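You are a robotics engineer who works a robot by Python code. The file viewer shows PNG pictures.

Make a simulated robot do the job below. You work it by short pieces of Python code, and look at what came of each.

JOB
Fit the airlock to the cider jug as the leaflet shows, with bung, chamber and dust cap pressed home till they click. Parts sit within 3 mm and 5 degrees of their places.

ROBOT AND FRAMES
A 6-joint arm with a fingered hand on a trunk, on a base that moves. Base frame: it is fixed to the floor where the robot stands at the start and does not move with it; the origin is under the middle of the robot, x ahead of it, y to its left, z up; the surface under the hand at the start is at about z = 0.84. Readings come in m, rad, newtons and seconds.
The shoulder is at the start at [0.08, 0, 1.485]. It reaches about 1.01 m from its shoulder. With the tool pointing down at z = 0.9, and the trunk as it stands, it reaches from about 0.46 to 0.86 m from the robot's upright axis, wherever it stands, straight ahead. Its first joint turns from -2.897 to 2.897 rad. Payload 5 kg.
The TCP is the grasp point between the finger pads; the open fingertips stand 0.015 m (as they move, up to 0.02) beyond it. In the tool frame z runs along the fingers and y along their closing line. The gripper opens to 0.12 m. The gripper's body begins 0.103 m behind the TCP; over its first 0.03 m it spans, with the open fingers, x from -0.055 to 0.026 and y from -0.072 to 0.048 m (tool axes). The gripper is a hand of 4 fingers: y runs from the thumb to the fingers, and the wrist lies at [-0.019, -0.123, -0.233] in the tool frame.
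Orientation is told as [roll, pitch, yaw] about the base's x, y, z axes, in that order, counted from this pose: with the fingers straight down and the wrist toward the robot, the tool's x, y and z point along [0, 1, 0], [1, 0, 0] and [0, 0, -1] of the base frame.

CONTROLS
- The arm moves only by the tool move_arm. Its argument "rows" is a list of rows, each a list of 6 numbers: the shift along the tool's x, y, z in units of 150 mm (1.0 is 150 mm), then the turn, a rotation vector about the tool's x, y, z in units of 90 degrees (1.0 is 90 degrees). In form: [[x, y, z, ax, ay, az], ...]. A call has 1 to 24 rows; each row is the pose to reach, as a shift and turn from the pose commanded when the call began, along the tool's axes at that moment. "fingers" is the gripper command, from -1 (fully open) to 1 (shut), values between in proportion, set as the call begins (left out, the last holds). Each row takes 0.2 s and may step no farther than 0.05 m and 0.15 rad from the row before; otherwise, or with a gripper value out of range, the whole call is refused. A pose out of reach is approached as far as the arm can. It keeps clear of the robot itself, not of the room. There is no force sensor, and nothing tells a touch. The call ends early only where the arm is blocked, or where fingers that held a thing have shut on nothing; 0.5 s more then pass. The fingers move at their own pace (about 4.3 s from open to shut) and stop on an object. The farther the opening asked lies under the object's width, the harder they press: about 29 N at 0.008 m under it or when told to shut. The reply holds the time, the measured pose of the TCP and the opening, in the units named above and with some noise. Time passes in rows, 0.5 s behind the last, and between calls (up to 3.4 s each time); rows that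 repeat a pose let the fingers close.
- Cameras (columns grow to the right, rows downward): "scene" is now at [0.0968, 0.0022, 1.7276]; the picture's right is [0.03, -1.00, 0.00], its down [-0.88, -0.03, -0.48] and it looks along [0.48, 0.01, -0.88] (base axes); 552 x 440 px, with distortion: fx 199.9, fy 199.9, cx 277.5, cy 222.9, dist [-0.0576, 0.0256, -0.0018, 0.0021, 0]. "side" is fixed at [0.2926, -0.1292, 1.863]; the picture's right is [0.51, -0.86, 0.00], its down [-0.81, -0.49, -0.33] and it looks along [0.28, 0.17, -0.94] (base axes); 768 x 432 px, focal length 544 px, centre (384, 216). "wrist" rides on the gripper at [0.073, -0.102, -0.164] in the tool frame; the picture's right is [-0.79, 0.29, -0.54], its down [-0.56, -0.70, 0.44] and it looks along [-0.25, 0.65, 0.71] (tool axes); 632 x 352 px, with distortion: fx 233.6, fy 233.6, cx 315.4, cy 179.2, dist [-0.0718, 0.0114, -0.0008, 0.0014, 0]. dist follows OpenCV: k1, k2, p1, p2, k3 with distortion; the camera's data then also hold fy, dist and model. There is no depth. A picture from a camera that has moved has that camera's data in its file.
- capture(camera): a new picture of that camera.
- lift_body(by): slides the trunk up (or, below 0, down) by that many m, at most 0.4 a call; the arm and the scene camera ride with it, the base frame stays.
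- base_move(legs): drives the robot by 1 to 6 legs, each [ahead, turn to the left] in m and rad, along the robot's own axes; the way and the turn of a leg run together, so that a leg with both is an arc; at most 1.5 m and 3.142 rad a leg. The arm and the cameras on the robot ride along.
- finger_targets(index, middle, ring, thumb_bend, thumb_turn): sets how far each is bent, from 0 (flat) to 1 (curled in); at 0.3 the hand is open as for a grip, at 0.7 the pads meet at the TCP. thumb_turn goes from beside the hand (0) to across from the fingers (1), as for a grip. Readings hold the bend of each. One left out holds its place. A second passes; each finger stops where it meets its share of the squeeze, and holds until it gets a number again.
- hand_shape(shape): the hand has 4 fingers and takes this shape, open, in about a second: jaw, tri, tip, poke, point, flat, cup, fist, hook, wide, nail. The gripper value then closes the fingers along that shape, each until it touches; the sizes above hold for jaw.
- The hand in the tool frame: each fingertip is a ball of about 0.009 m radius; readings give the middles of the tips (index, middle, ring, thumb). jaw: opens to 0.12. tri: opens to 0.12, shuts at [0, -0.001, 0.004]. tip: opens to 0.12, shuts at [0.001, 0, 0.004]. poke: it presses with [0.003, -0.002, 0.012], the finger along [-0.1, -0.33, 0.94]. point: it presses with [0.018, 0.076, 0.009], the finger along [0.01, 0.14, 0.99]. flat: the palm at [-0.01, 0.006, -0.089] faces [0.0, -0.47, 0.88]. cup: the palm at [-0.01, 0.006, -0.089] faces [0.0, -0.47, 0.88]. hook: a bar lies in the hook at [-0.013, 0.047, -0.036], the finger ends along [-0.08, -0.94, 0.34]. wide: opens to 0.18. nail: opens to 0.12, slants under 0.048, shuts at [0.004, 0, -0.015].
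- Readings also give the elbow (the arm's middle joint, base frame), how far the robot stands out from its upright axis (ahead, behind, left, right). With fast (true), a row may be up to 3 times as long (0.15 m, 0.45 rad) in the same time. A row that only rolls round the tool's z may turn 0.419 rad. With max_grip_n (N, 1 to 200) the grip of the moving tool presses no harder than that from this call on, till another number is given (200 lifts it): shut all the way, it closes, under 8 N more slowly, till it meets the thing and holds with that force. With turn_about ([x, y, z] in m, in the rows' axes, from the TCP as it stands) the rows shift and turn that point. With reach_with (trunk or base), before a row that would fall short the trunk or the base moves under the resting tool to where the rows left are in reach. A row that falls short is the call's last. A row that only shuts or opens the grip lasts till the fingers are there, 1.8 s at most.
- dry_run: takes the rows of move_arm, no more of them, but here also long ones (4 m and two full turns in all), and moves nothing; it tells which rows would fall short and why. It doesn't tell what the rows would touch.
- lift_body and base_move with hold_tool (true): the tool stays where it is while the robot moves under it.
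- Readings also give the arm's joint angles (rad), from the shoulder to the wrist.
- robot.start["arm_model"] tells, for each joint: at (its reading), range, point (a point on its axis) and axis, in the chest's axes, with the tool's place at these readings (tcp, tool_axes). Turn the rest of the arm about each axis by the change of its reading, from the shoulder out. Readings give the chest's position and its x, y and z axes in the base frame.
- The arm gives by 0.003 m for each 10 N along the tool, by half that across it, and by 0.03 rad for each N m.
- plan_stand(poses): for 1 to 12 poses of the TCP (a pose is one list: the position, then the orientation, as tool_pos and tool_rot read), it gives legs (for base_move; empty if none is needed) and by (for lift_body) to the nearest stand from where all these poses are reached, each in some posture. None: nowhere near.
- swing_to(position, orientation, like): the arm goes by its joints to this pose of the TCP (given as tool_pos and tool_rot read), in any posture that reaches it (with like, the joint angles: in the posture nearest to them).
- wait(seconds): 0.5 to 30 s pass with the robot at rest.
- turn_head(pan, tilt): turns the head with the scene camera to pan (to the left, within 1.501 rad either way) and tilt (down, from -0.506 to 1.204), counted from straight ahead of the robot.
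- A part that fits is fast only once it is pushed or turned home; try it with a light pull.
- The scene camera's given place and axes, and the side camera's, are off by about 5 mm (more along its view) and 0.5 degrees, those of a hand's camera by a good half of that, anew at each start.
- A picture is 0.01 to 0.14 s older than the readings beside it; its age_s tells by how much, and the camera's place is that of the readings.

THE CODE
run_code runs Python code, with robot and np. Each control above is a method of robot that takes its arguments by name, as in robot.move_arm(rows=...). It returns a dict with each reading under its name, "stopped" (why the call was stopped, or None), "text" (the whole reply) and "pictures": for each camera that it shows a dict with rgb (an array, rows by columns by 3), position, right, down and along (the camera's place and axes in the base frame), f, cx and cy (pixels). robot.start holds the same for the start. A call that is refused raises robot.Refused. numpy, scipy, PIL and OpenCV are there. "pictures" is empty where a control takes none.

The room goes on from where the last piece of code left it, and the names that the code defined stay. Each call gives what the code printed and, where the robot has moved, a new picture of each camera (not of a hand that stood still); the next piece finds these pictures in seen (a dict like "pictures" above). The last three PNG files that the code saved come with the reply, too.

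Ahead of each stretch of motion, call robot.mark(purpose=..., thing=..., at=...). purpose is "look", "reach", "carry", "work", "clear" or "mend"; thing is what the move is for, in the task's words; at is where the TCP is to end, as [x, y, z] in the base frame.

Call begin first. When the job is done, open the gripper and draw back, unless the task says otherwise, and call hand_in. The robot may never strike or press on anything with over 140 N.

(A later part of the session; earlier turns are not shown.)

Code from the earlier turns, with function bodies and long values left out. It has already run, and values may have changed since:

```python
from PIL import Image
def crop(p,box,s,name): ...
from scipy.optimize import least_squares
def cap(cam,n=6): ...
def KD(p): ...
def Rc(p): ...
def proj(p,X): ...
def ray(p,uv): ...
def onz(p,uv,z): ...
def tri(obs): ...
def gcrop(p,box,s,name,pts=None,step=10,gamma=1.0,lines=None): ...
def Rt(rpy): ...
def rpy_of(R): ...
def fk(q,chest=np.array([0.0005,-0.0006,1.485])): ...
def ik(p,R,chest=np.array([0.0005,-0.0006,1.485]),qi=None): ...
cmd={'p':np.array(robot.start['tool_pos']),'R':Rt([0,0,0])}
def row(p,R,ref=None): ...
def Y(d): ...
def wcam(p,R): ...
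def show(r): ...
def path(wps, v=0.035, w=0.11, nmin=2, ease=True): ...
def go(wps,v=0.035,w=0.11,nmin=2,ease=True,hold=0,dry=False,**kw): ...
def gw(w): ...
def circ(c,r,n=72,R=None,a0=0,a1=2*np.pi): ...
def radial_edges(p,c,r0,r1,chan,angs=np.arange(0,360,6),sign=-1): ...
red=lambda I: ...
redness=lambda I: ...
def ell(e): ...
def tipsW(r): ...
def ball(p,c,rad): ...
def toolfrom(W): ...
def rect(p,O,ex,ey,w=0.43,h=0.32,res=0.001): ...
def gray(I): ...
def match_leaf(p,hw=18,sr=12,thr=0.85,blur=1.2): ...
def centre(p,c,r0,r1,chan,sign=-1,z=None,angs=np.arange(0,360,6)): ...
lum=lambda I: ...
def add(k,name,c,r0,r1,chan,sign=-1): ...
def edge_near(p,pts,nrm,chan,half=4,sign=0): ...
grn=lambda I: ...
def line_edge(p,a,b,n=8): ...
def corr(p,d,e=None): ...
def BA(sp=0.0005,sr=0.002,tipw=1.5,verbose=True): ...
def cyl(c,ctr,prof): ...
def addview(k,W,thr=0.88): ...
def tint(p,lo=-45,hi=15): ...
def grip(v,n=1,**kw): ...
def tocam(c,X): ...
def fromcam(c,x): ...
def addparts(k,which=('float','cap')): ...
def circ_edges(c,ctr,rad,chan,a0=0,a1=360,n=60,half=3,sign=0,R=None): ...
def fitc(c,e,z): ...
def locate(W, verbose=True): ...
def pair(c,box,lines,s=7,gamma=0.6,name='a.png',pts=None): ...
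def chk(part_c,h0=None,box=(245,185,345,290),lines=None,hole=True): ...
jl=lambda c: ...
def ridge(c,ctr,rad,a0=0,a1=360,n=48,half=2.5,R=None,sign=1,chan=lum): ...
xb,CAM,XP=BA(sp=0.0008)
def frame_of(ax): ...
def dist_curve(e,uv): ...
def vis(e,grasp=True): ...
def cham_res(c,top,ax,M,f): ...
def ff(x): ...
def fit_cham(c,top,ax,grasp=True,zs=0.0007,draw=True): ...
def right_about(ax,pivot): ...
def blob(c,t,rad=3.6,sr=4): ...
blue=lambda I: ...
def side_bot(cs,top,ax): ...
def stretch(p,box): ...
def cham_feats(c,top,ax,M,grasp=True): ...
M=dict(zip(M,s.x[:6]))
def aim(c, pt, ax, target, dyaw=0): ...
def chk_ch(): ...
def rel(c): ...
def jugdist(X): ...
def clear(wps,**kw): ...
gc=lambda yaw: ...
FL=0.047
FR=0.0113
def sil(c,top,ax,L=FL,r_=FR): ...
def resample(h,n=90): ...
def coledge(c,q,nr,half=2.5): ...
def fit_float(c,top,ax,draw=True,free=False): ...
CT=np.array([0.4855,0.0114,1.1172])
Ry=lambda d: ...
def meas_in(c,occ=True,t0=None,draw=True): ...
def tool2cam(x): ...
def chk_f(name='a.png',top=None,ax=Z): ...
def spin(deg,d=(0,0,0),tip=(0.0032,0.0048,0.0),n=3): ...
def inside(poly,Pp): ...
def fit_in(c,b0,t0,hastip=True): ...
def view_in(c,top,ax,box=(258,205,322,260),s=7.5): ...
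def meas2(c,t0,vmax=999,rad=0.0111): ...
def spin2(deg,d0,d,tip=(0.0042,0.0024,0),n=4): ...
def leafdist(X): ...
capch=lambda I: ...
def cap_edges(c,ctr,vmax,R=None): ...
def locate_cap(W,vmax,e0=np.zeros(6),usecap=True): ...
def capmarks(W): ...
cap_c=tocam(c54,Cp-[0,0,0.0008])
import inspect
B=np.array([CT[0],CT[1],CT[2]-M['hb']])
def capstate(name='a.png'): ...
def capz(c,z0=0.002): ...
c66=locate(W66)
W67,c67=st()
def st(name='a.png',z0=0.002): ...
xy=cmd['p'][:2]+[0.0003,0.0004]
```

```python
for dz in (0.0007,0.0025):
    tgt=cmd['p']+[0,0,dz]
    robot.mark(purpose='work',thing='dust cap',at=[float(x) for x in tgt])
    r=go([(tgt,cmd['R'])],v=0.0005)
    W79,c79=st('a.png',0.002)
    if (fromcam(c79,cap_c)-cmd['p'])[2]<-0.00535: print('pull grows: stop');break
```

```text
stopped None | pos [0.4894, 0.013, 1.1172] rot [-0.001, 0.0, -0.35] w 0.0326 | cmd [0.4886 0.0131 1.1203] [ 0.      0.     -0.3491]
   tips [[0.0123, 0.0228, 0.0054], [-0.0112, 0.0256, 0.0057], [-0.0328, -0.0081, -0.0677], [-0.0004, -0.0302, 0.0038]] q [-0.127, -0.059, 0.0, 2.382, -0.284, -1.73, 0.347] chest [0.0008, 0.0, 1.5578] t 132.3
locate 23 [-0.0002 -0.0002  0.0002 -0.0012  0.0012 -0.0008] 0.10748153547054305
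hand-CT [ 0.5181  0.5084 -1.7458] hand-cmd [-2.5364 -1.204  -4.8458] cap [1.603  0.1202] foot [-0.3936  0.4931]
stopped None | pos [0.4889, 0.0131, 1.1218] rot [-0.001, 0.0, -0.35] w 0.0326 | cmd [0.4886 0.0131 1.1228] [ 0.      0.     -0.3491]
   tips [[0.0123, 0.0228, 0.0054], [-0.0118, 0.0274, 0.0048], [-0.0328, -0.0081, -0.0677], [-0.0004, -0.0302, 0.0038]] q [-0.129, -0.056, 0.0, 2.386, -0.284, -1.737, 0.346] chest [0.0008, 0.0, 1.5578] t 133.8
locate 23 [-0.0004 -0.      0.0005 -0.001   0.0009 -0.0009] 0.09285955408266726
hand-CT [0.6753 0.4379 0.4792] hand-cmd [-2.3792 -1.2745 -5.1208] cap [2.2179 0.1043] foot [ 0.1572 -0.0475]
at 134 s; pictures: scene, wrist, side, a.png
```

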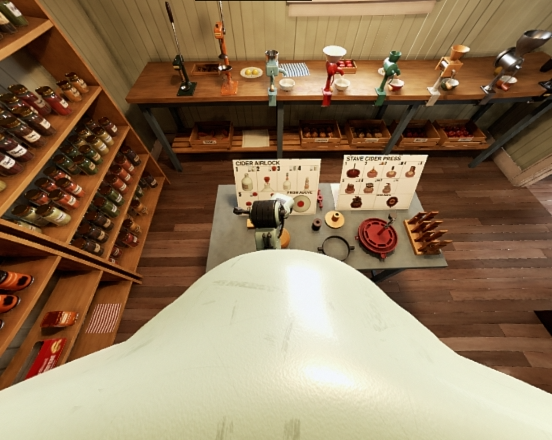

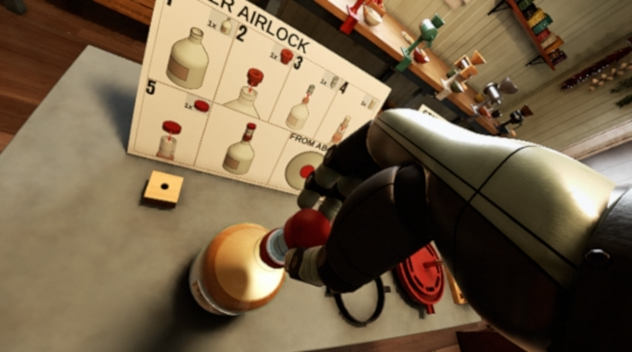

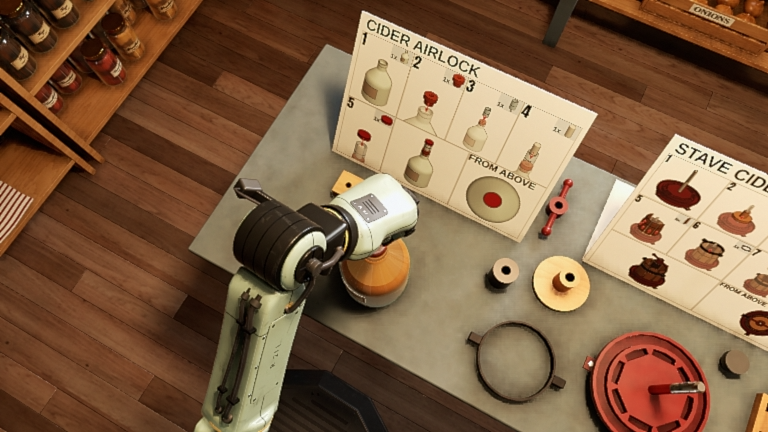

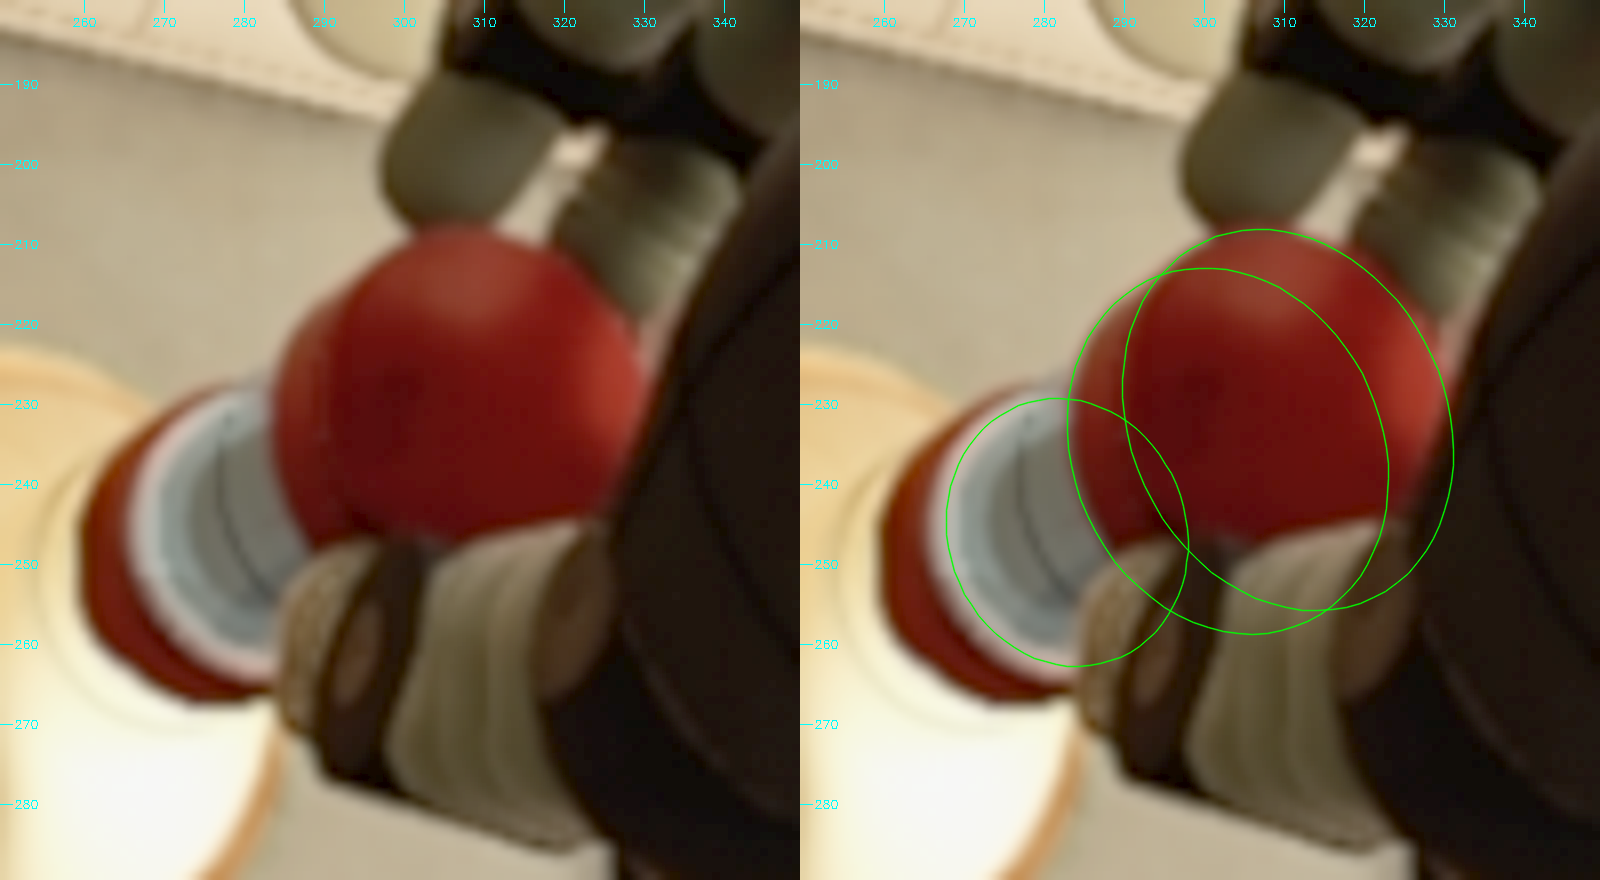

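```python
tgt=cmd['p']+[0,0,0.0095]
robot.mark(purpose='work',thing='dust cap',at=[float(x) for x in tgt])
r=go([(tgt,cmd['R'])],v=0.0012)
W80,c80=st('a.png',0.002)
Image.fromarray(np.hstack([gcrop(c,(250,180,350,290),8,'b.png',gamma=0.6) for c in (c79,c80)])).save('b.png')
```

```text
clock: 136.2
tool_pos: [0.4886, 0.0139, 1.1311]
tool_rot: [-0.001, 0.0, -0.35]
gripper_width: 0.0208
shape: tri
bend: [0.65, 0.6, 0.95, 0.63, 1.0]
fingertips: [[0.0128, 0.0156, 0.0053], [-0.0117, 0.0231, 0.0051], [-0.033, -0.0085, -0.0656], [0.0, -0.0199, 0.004]]
joint angles: [-0.129, -0.037, 0.0, 2.405, -0.286, -1.772, 0.335]
elbow: [0.1048, 0.0027, 1.1504]
joints allow a turn about the tool's z of: [0.524, -1.222]
trunk travel left (down, up): [-0.836, 0.004]
robot x, y, heading: [0.0004, -0.0007, -0.001]
stands out: [0.554, 0.296, 0.338, 0.338]
chest position: [0.0006, -0.0001, 1.5578]
chest axes: [[1.0, 0.0, -0.0001], [0.0, 1.0, 0.0], [0.0001, 0.0, 1.0]]
head pan, tilt: [0.03, 1.072]
stopped in row 10: the held thing left the tool; the commanded pose is now the measured one
stopped stopped in row 10: the held thing left the tool; the commanded pose is now the measured one | pos [0.4886, 0.0139, 1.1311] rot [-0.001, 0.0, -0.35] w 0.0208 | cmd [0.4886 0.0139 1.1311] [-0.001  0.    -0.35 ]
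   tips [[0.0128, 0.0156, 0.0053], [-0.0117, 0.0231, 0.0051], [-0.033, -0.0085, -0.0656], [0.0, -0.0199, 0.004]] q [-0.129, -0.037, 0.0, 2.405, -0.286, -1.772, 0.335] chest [0.0006, -0.0001, 1.5578] t 136.2
locate 24 [ 0.     -0.0009  0.0001 -0.0023 -0.0011 -0.0011] 0.07569820126162924
hand-CT [ 0.8957  0.4084 11.4578] hand-cmd [-2.2043 -2.0916 -2.4422] cap [1.1221 0.1855] foot [-0.1334  0.1968]
at 136 s; pictures: scene, wrist, side, a.png, b.png
```

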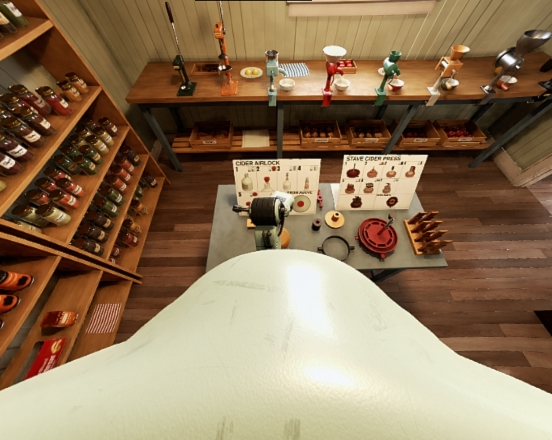

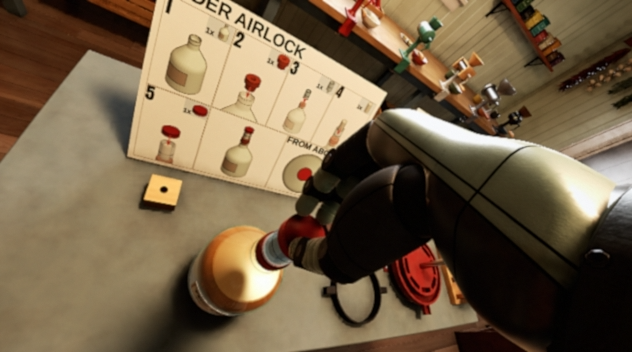

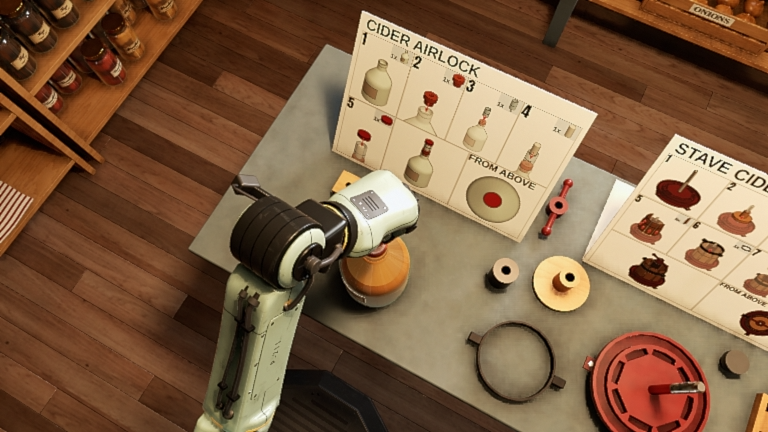

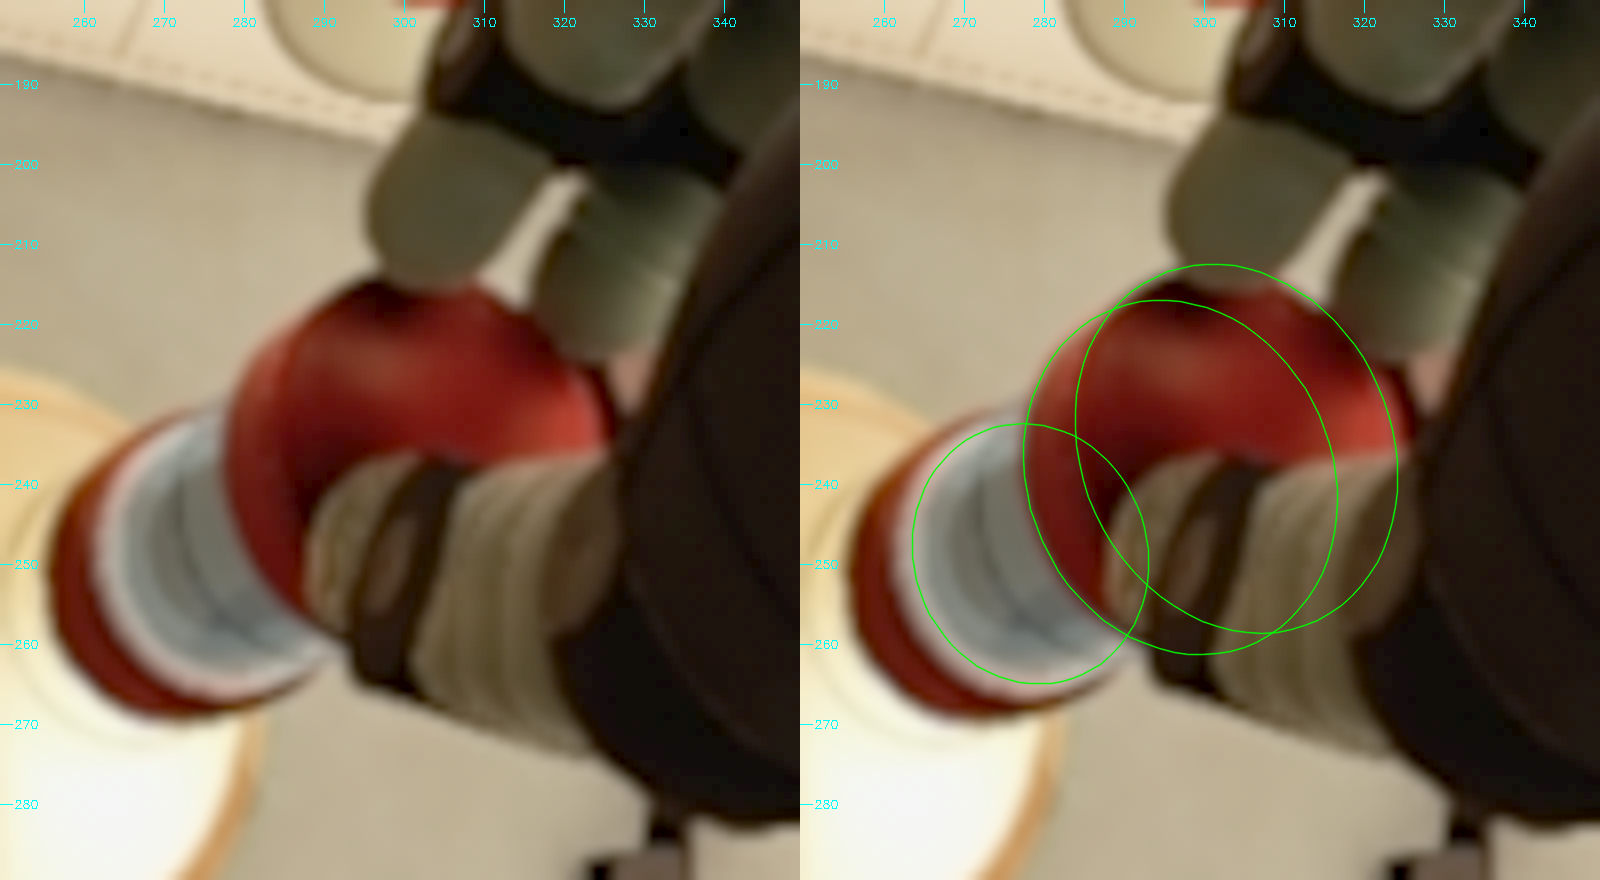

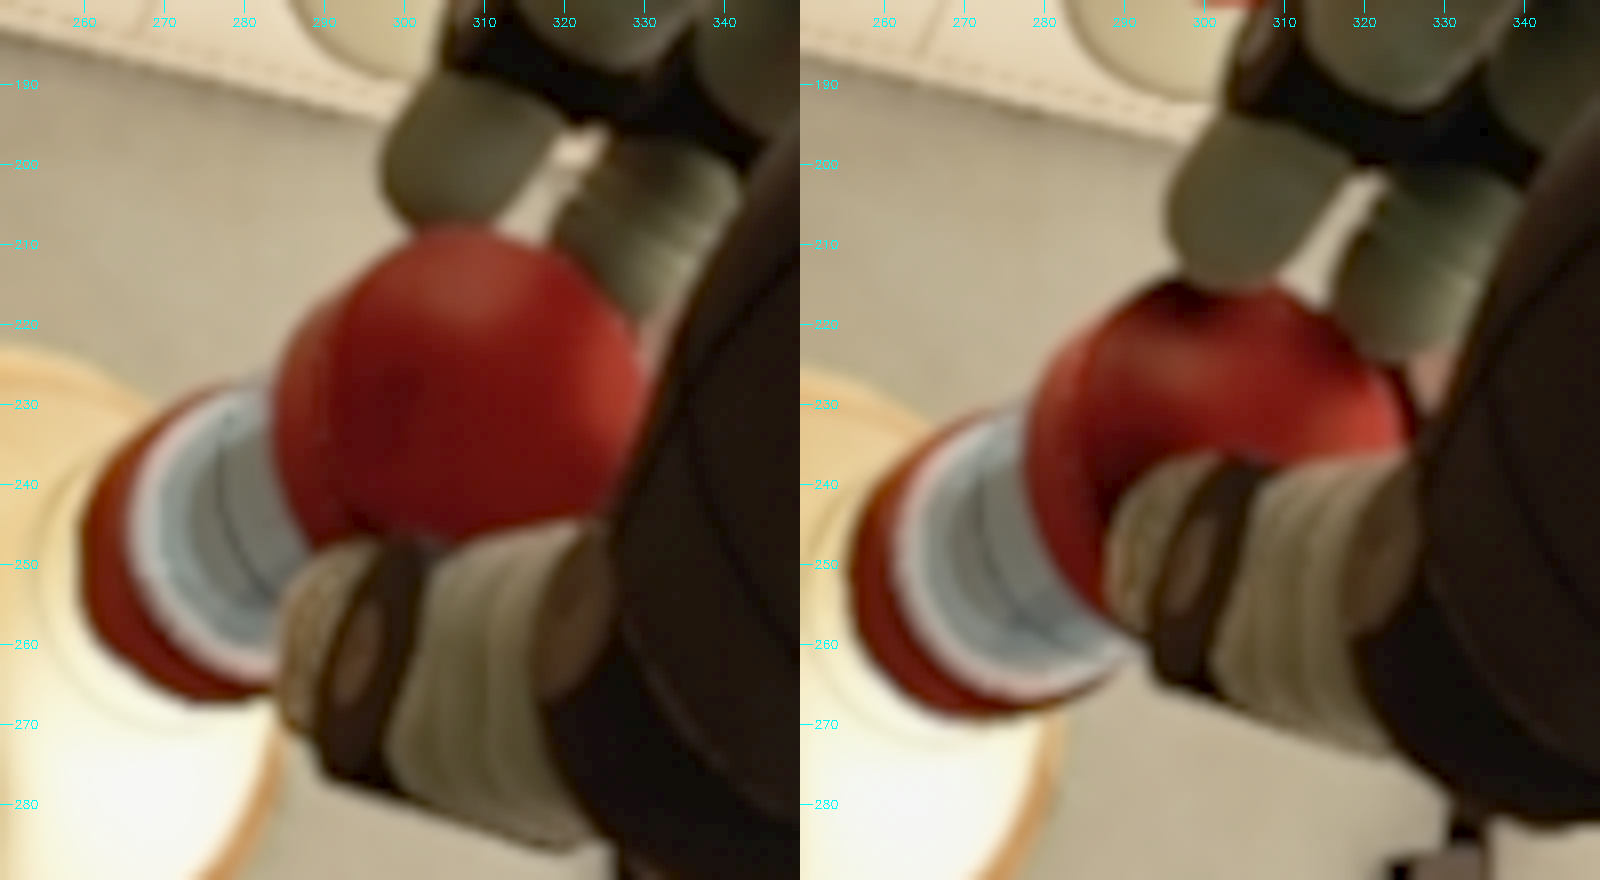

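```python
wps=[(np.array([0.4886,0.0139,1.165]),Y(-20)),(np.array([0.53,0.12,1.19]),Y(-20))]
clear(wps,v=0.03);go(wps,v=0.03,dry=True)
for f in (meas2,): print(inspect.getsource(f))
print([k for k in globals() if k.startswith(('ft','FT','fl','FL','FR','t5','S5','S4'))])
```

```text
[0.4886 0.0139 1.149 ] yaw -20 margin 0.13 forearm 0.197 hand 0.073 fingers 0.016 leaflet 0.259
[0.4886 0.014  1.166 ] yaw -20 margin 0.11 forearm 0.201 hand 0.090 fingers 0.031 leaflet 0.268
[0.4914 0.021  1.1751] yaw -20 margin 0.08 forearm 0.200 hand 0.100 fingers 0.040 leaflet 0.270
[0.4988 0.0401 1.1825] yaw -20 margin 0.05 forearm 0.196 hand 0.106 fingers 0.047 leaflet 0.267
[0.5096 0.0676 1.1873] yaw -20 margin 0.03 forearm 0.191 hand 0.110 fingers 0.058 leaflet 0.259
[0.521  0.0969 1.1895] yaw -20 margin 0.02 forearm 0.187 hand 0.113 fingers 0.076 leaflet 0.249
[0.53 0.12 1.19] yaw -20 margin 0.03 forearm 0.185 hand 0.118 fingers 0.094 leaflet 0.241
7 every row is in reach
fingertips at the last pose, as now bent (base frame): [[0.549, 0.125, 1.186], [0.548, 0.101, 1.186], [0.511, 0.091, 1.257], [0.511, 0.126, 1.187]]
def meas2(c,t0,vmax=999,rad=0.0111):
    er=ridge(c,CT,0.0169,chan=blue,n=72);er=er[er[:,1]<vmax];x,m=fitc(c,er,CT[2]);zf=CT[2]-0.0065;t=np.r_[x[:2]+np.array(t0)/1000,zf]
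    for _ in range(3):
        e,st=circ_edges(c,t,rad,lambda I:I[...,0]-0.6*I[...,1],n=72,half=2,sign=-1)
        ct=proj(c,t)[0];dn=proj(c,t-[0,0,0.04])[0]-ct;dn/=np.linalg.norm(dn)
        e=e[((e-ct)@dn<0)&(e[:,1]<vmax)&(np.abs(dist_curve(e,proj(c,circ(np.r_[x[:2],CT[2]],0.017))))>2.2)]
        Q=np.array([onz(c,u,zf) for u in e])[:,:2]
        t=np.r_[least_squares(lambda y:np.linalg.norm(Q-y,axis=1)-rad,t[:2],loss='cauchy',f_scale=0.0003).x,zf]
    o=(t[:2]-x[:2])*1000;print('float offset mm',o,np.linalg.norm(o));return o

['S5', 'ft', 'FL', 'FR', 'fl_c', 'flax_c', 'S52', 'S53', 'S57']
at 136 s; pictures: scene, wrist, side
```

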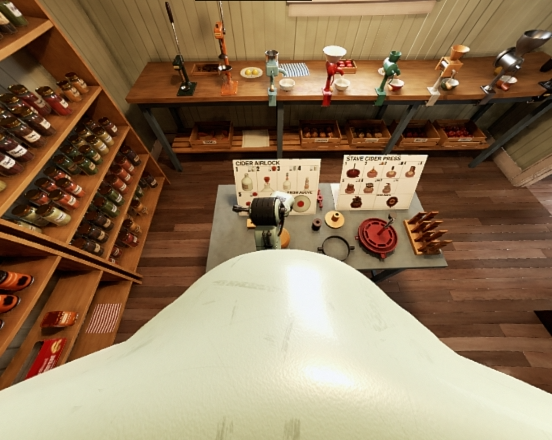

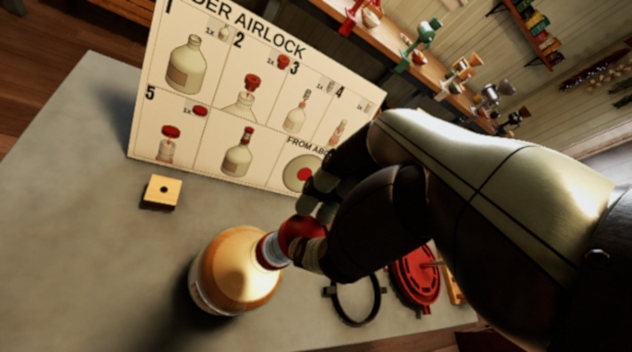

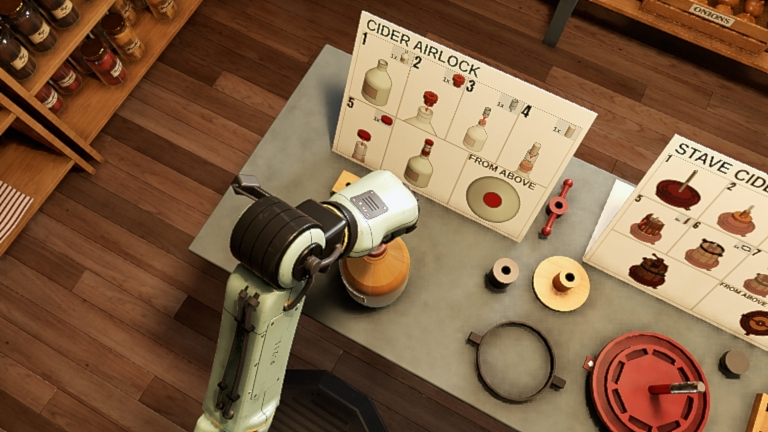

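```python
wps=[(np.array([0.4886,0.0139,1.163]),Y(-20)),(np.array([0.55,0.125,1.18]),Y(-20))]
robot.mark(purpose='clear',thing='dust cap',at=[0.55,0.125,1.18])
r=go(wps,v=0.018,fingers=gw(0.09),max_grip_n=200)
W81=cap('wrist',14);c81=locate(W81);S81=corr(cap('side',14),xb[6:12])
for c,nm,h,s in((c81,'a.png',40,10),(S81,'b.png',36,11)):
    L=cyl(c,CT,[(0.021,CT[2]+0.002),(0.021,CT[2]-0.011),(M['rb'],B[2])])
    u=proj(c,CT-[0,0,0.03]).ravel();print(u)
    v1=min(int(u[1]+h),c['rgb'].shape[0]);box=(int(u[0]-h),v1-2*h,int(u[0]+h),v1)
    pair(c,box,L,s=s,gamma=0.7,name=nm)
print(FL,FR)
```

```text
stopped None | pos [0.5489, 0.1248, 1.1802] rot [-0.003, 0.0, -0.35] w 0.0902 | cmd [0.55  0.125 1.18 ] [ 0.      0.     -0.3491]
   tips [[0.0123, 0.0535, 0.0053], [-0.0108, 0.0541, 0.0057], [-0.033, -0.0085, -0.0656], [-0.0002, -0.0563, 0.0039]] q [-0.403, 0.246, 0.0, 2.225, -0.457, -1.936, 0.471] chest [0.0006, 0.0004, 1.5578] t 139.1
locate 18 [-0.0002 -0.      0.0006 -0.002  -0.0009  0.0002] 0.06461632964478403
[347.102  313.5248]
[373.3946 237.2761]
0.047 0.0113
at 139 s; pictures: scene, wrist, side, a.png, b.png
```

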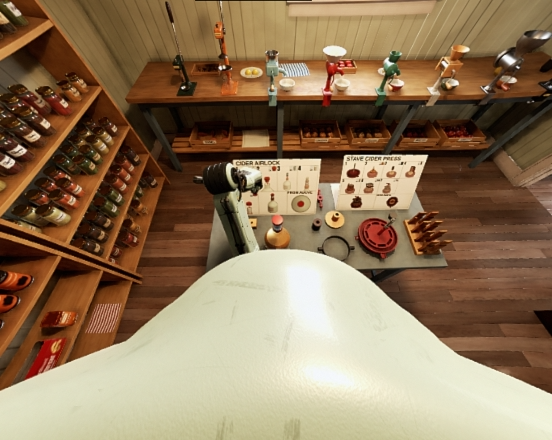

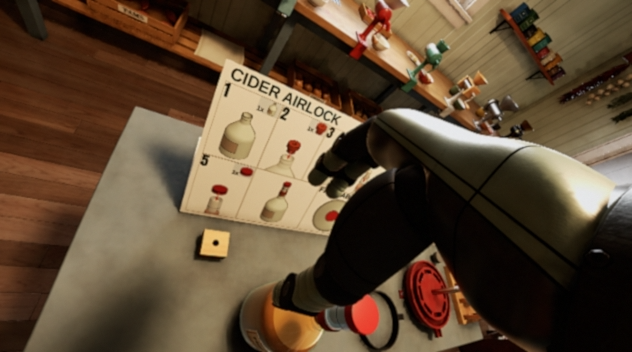

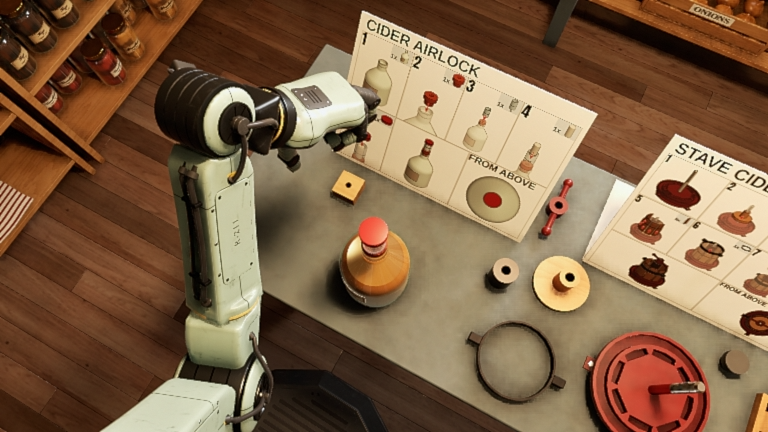

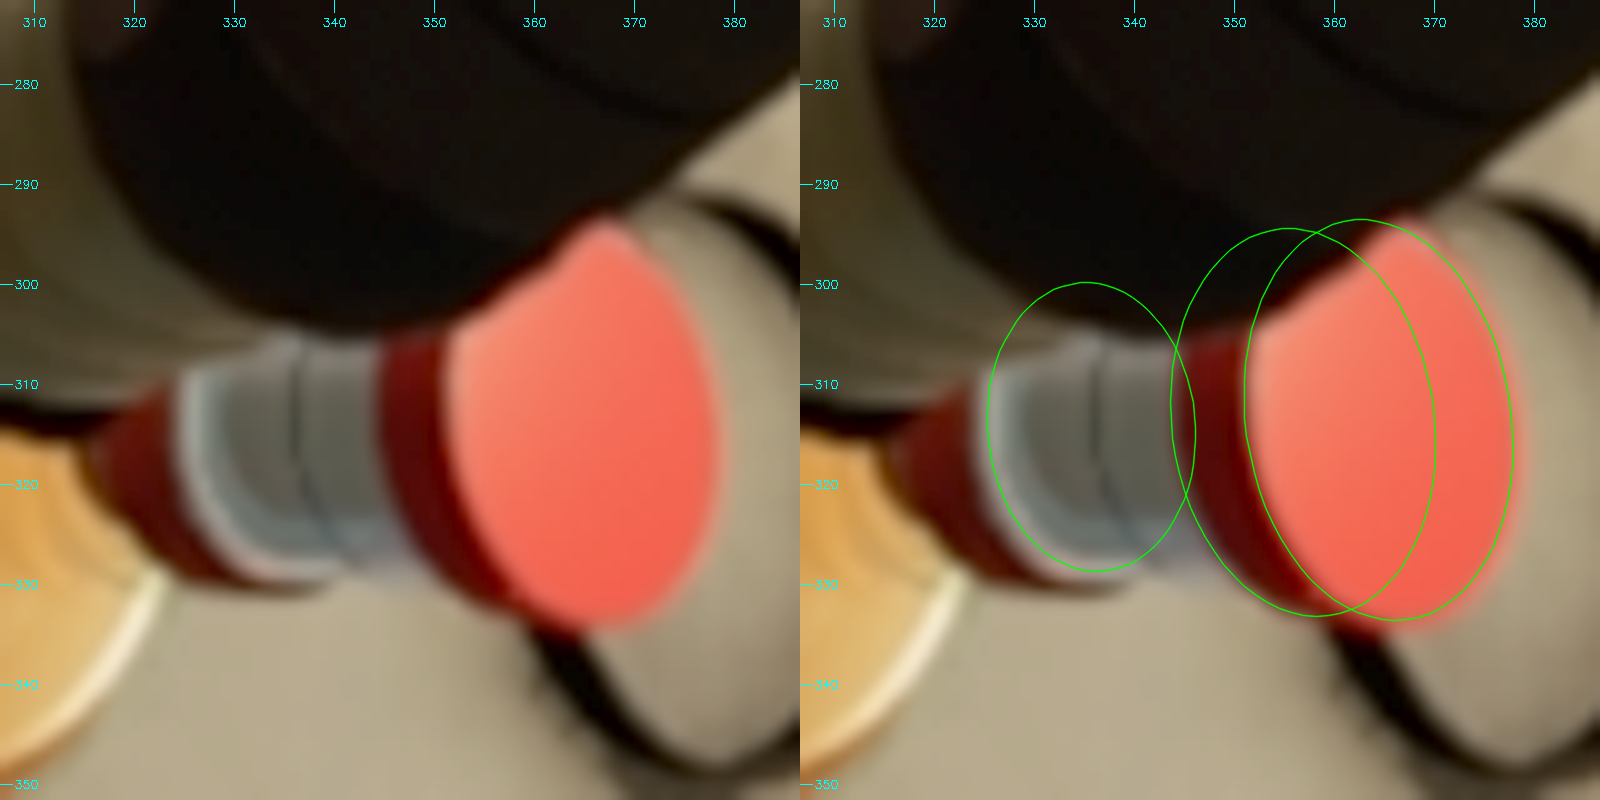

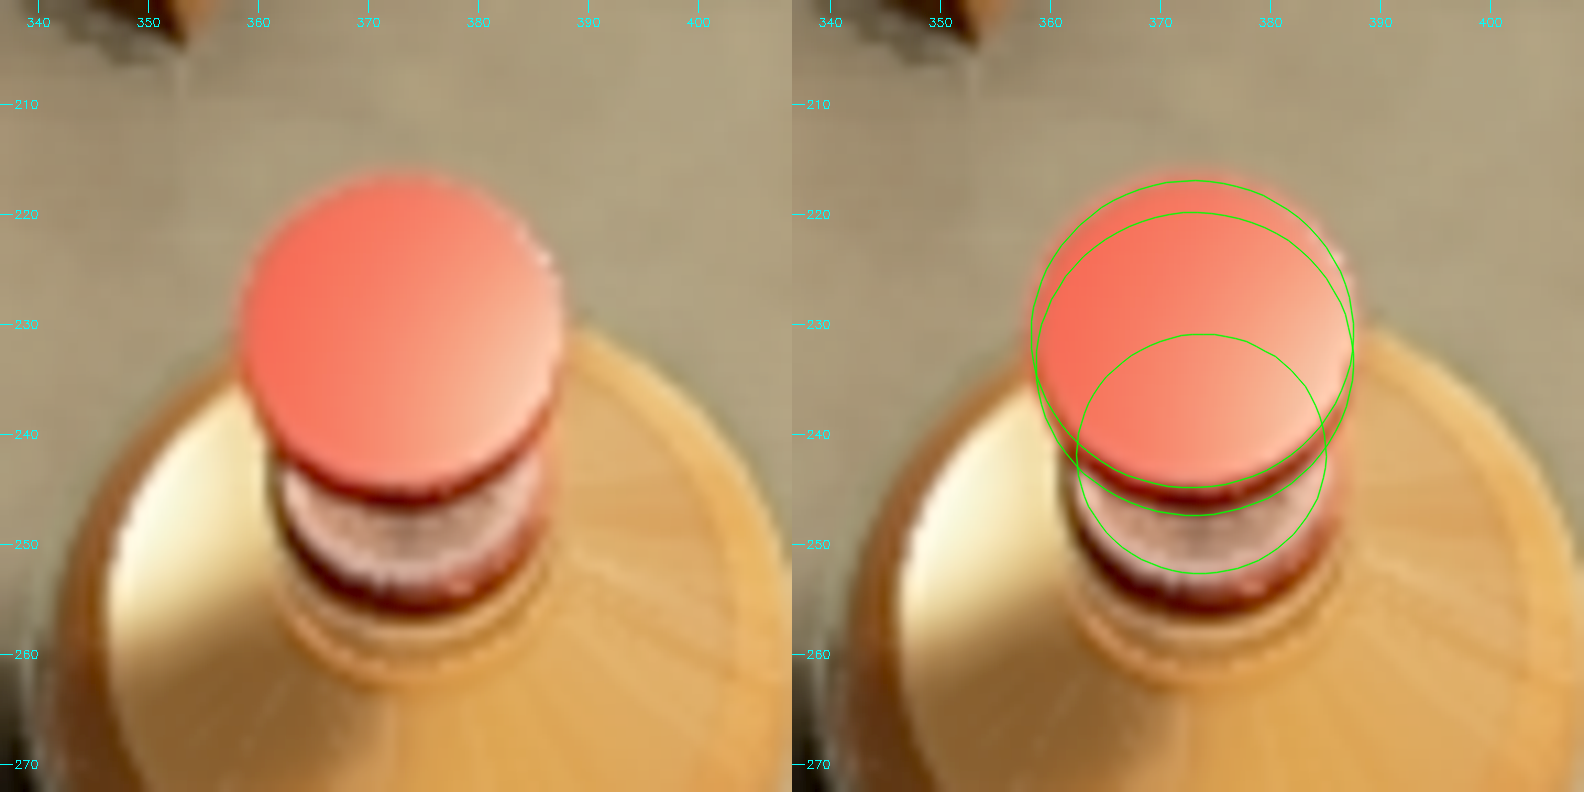

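```python
ft0=CT-[0,0,0.0065]
def enh(c,box,s,lines):
    d=dict(c);I=np.clip((c['rgbf']-35)*2.2,0,255);d['rgbf']=I;d['rgb']=I.astype(np.uint8)
    return np.hstack([gcrop(d,box,s,'t.png',gamma=1),gcrop(d,box,s,'t.png',lines=lines,gamma=1)])
A=enh(c81,(315,298,360,338),16,[sil(c81,ft0,np.array([0,0,1.]))])
Bm=enh(c67,(260,224,305,264),16,[sil(c67,ft0,np.array([0,0,1.]))])
Image.fromarray(np.vstack([A,Bm])).save('a.png')
for c in (c81,c67,c66):
    d=c['position']-CT;a=np.degrees(np.arctan2(d[1],d[0]));b=ft0-[0,0,FL]
    e,s_=circ_edges(c,b,FR,blue,a-(30 if c is c81 else 60),a+75,n=30,half=2.5,sign=1)
    Q=np.array([onz(c,x,b[2]) for x in e])[:,:2]
    print('float foot offset mm',(least_squares(lambda x:np.linalg.norm(Q-x,axis=1)-FR,b[:2],loss='cauchy',f_scale=0.0003).x-CT[:2])*1e3)
Image.fromarray(np.vstack([robot.start['pictures']['side']['rgb'],S81['rgb']])).resize((1152,1296),Image.LANCZOS).save('b.png')
```

```text
float foot offset mm [0.1128 0.069 ]
float foot offset mm [-0.0306  0.7755]
float foot offset mm [-0.0294  0.4192]
at 139 s; pictures: t.png, a.png, b.png
```

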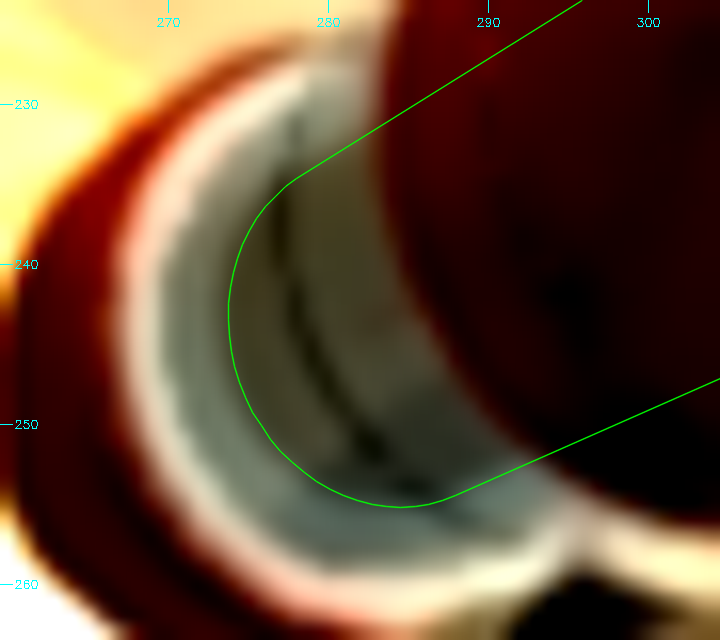

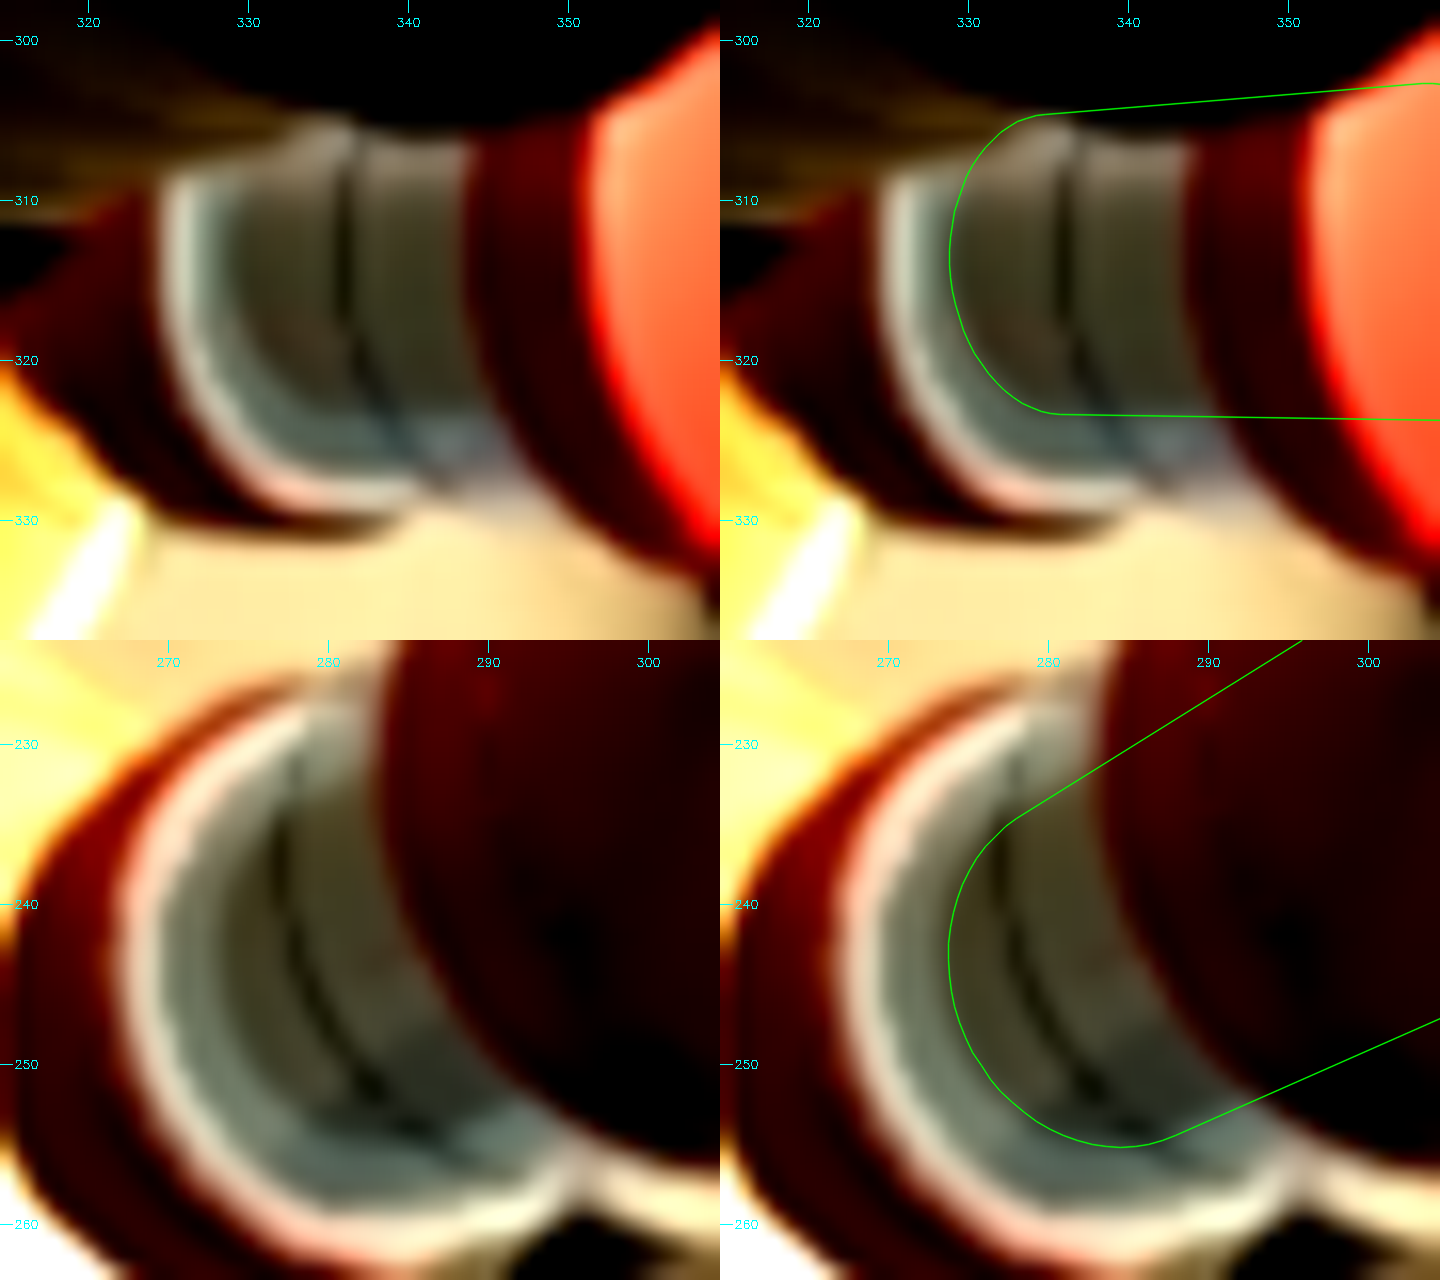

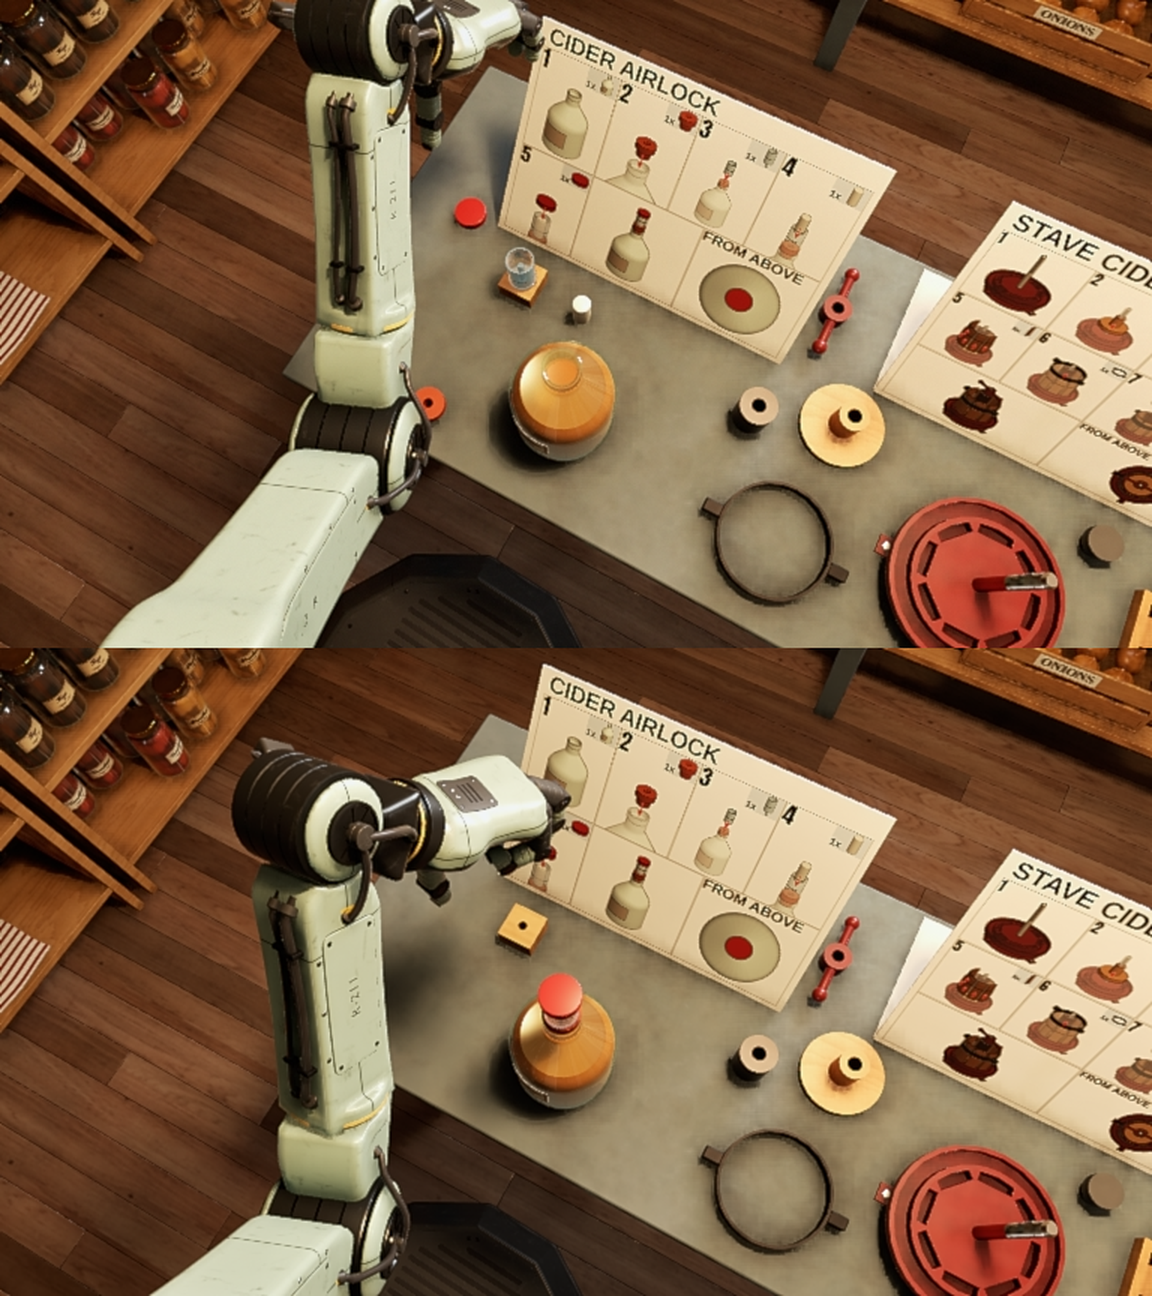

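Request:
hand_in()

```text
Handed in.
```

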